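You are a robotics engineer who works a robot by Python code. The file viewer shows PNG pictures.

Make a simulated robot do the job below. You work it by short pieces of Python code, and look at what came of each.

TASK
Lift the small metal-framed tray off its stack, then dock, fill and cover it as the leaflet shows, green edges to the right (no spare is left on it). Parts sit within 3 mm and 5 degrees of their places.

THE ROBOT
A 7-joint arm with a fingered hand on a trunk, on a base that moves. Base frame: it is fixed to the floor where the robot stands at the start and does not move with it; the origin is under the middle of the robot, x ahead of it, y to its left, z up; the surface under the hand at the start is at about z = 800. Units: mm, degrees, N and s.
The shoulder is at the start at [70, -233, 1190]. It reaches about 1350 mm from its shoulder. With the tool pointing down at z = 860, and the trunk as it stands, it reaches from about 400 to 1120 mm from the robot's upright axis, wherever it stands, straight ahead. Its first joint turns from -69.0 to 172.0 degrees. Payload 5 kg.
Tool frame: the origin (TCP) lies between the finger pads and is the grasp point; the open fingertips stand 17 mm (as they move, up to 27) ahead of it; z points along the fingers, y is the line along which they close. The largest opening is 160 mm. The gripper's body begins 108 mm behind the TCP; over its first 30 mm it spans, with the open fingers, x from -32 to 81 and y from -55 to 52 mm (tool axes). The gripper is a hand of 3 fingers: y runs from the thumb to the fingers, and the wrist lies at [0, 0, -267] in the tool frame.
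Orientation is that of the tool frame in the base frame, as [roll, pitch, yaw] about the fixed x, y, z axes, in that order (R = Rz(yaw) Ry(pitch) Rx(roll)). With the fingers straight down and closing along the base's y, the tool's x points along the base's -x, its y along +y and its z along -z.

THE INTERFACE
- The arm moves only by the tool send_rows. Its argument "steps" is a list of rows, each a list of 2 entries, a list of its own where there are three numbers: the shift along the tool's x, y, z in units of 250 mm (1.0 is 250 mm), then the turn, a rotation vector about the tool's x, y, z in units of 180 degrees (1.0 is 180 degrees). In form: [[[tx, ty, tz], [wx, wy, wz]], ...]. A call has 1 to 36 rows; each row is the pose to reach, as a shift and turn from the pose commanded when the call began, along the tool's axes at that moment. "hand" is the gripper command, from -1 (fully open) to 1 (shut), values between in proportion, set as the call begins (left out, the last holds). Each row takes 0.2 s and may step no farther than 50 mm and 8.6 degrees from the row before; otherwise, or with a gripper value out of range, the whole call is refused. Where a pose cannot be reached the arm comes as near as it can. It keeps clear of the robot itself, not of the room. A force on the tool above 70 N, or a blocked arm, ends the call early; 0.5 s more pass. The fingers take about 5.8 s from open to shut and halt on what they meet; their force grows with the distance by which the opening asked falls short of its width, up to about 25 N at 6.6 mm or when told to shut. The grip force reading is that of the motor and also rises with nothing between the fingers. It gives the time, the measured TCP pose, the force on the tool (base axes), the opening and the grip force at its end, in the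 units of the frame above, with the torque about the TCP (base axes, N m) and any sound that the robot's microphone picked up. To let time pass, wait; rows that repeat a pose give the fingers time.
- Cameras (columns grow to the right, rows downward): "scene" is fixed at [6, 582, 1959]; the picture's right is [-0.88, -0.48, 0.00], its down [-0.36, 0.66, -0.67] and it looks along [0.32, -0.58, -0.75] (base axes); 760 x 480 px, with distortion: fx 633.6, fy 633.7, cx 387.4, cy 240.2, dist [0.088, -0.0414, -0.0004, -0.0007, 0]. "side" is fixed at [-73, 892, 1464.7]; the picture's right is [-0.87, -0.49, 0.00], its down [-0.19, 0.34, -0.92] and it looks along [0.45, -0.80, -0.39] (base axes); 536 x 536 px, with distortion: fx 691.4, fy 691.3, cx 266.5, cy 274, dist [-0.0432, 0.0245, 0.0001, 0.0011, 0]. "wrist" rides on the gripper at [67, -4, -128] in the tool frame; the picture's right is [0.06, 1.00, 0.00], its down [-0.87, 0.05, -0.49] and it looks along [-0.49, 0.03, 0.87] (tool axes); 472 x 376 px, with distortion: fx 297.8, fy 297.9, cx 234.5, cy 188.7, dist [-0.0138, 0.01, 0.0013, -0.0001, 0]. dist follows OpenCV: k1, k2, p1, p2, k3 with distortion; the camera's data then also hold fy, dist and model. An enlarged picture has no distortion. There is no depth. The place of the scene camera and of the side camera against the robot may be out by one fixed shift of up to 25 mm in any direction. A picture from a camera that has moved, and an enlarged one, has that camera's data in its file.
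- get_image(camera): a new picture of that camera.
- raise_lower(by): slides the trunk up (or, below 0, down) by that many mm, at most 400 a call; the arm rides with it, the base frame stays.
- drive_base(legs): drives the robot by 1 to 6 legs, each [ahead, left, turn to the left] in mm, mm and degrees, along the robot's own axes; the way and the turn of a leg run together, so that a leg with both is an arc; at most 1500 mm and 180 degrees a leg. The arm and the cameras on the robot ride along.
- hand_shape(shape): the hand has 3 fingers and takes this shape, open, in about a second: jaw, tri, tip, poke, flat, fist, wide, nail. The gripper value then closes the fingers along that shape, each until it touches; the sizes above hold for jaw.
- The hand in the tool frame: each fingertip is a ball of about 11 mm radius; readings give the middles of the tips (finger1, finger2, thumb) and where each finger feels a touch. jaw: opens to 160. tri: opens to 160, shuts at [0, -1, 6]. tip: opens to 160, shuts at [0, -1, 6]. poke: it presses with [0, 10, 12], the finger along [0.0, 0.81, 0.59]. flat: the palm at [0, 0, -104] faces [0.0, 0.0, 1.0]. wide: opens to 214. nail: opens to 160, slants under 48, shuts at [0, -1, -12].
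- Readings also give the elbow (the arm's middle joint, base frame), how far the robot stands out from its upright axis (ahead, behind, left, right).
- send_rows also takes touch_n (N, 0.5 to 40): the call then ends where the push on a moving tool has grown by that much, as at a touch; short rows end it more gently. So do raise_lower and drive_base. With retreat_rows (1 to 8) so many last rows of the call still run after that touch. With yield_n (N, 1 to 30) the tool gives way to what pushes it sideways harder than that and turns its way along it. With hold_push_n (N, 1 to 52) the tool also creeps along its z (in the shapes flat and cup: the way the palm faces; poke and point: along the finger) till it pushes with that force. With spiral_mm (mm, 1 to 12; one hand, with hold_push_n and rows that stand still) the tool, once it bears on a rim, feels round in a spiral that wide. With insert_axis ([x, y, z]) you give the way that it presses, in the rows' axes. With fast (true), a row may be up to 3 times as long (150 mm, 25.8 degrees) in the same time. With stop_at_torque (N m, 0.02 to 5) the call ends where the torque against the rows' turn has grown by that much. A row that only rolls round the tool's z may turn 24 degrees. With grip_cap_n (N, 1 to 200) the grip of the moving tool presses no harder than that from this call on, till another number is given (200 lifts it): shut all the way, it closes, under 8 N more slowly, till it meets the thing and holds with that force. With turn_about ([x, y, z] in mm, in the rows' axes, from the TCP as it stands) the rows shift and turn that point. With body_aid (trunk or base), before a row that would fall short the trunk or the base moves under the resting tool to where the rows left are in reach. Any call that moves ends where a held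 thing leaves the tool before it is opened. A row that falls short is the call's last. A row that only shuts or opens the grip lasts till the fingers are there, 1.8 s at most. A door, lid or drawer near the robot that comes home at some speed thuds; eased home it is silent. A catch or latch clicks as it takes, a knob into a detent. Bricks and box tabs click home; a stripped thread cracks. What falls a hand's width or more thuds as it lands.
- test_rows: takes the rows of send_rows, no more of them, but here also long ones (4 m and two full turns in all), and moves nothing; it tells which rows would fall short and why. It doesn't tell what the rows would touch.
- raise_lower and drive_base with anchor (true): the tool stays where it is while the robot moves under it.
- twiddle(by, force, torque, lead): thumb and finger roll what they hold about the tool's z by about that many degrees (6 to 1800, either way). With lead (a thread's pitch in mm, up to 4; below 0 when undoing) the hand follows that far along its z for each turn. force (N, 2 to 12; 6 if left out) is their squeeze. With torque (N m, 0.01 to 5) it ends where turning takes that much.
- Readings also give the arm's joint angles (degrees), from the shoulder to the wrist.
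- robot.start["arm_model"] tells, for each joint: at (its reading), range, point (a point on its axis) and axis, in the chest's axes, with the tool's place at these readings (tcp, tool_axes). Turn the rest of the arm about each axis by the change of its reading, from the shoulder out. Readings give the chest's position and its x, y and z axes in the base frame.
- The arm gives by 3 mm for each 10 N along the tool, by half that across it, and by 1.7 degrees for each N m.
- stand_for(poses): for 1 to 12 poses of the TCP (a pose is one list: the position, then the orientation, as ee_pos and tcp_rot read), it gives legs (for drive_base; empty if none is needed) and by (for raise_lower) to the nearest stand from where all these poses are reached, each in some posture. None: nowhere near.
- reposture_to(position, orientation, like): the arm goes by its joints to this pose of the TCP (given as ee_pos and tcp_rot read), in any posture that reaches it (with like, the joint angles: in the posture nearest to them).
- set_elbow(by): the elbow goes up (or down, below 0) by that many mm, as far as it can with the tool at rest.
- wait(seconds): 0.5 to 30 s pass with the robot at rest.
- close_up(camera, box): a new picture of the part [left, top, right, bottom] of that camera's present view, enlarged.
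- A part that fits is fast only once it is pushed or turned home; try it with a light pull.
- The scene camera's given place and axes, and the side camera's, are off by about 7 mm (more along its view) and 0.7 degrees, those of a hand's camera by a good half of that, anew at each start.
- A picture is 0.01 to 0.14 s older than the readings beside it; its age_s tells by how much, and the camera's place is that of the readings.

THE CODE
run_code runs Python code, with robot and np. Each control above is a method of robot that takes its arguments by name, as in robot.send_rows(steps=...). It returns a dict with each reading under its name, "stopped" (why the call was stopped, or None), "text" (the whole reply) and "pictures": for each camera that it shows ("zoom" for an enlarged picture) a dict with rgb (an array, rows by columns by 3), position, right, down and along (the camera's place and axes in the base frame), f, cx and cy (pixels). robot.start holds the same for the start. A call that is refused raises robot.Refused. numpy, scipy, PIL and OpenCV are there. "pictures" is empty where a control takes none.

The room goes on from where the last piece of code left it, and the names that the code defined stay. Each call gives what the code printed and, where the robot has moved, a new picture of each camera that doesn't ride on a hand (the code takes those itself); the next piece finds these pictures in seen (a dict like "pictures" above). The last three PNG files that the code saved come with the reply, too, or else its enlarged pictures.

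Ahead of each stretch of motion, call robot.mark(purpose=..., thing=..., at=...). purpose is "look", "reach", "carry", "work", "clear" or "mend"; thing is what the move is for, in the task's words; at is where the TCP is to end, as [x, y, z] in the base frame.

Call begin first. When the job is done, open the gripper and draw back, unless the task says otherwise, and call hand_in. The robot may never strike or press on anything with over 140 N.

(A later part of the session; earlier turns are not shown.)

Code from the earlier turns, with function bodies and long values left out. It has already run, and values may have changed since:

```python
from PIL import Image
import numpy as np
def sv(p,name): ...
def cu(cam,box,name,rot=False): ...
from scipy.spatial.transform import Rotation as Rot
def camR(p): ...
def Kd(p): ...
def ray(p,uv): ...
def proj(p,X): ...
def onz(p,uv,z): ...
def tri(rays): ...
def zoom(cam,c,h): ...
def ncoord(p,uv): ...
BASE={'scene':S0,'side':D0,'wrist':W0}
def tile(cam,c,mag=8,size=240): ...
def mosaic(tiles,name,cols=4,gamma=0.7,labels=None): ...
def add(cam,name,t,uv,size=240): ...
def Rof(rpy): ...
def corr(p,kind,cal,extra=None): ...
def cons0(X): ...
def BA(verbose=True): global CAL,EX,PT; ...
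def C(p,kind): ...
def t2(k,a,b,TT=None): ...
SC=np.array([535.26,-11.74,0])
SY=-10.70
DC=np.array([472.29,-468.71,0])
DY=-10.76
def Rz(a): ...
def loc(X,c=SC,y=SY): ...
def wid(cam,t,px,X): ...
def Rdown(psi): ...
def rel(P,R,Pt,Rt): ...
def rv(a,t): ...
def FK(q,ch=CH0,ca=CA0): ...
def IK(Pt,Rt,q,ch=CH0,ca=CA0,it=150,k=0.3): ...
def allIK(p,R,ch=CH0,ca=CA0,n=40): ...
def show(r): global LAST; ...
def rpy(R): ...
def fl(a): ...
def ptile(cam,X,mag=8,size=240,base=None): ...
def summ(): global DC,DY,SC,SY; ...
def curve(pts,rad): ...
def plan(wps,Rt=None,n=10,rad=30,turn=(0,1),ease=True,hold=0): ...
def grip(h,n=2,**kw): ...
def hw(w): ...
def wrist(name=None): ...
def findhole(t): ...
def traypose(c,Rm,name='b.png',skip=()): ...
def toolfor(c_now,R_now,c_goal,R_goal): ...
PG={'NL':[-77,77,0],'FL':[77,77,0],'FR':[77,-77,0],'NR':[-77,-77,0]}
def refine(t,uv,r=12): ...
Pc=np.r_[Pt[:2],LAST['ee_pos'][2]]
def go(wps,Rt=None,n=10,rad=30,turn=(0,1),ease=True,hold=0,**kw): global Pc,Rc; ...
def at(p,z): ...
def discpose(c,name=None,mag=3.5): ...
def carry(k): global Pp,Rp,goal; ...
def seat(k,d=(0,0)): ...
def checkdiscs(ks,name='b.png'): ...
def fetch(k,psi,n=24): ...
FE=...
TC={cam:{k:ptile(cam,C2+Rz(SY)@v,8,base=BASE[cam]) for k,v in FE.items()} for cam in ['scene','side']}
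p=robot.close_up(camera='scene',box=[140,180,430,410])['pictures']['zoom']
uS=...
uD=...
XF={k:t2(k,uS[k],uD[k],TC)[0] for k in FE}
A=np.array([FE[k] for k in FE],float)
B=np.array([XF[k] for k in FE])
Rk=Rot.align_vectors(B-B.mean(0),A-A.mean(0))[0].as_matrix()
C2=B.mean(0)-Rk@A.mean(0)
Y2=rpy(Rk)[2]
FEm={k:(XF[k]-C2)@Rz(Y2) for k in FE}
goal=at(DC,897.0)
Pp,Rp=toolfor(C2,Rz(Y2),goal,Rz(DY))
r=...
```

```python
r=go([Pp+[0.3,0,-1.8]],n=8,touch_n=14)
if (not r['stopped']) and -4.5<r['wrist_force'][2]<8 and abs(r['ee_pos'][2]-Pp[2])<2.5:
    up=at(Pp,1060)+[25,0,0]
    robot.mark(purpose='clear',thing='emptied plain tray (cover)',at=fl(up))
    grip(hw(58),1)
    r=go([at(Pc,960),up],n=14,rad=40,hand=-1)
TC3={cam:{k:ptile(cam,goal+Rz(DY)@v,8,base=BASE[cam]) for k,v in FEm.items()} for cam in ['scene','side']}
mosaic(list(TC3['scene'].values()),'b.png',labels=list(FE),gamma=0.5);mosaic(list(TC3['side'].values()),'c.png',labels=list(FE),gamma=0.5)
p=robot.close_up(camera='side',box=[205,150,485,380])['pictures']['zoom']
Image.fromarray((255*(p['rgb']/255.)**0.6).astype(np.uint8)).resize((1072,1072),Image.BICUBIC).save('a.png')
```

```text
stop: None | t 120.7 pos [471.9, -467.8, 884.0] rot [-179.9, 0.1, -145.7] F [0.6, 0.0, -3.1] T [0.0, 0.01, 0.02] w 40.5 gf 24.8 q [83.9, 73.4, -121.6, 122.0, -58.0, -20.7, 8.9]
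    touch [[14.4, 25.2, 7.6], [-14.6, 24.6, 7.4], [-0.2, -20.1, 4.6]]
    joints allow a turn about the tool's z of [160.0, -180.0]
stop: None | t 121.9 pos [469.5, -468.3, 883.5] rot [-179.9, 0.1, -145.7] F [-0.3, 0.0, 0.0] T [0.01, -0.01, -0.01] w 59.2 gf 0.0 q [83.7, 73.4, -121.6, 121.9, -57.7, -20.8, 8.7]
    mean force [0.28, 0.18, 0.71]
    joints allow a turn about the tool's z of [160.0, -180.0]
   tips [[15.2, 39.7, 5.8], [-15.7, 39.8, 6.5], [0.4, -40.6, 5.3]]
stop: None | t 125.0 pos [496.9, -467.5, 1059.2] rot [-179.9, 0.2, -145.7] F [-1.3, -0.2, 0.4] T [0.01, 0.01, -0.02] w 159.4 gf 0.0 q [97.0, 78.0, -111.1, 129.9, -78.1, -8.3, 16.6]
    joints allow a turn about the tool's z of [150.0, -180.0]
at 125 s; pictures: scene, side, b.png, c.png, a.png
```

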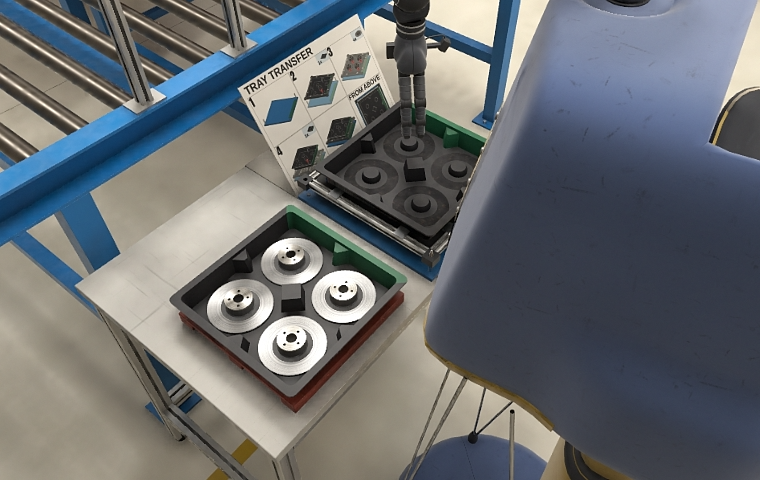

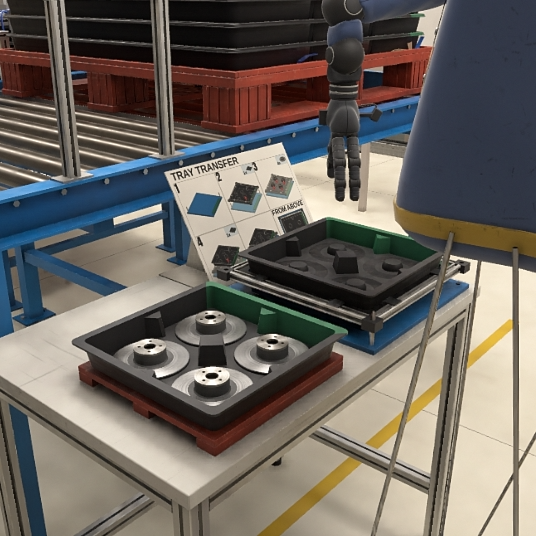

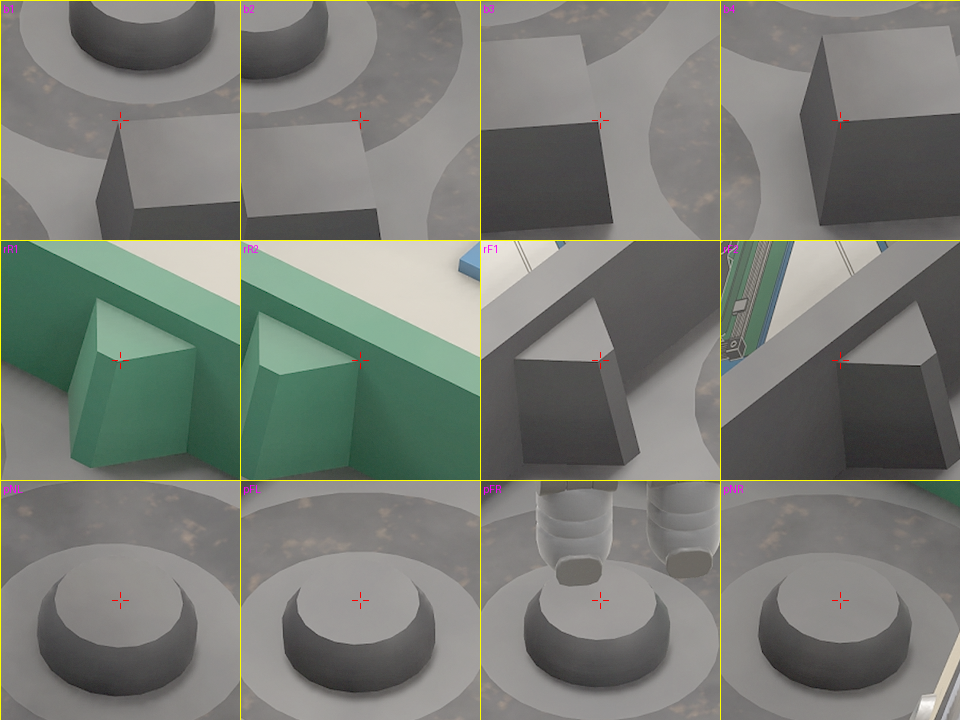

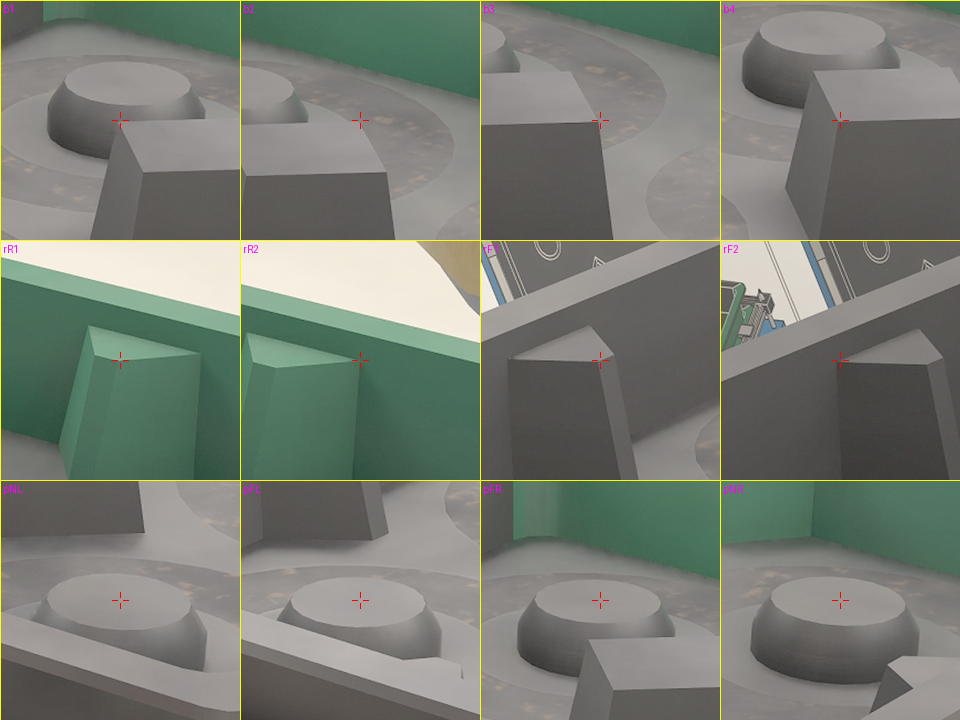

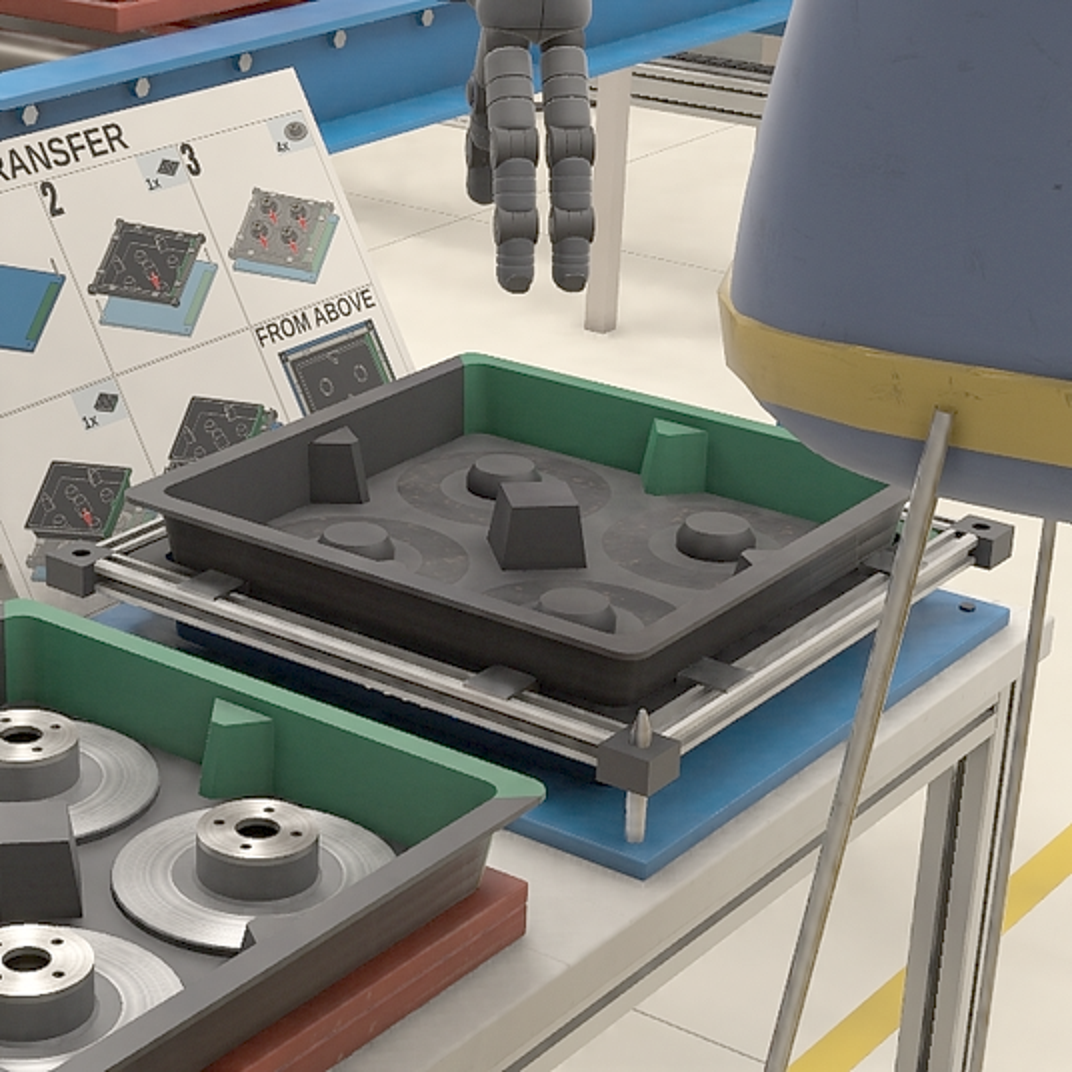

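Request:
hand_in()

```text
Handed in.
```

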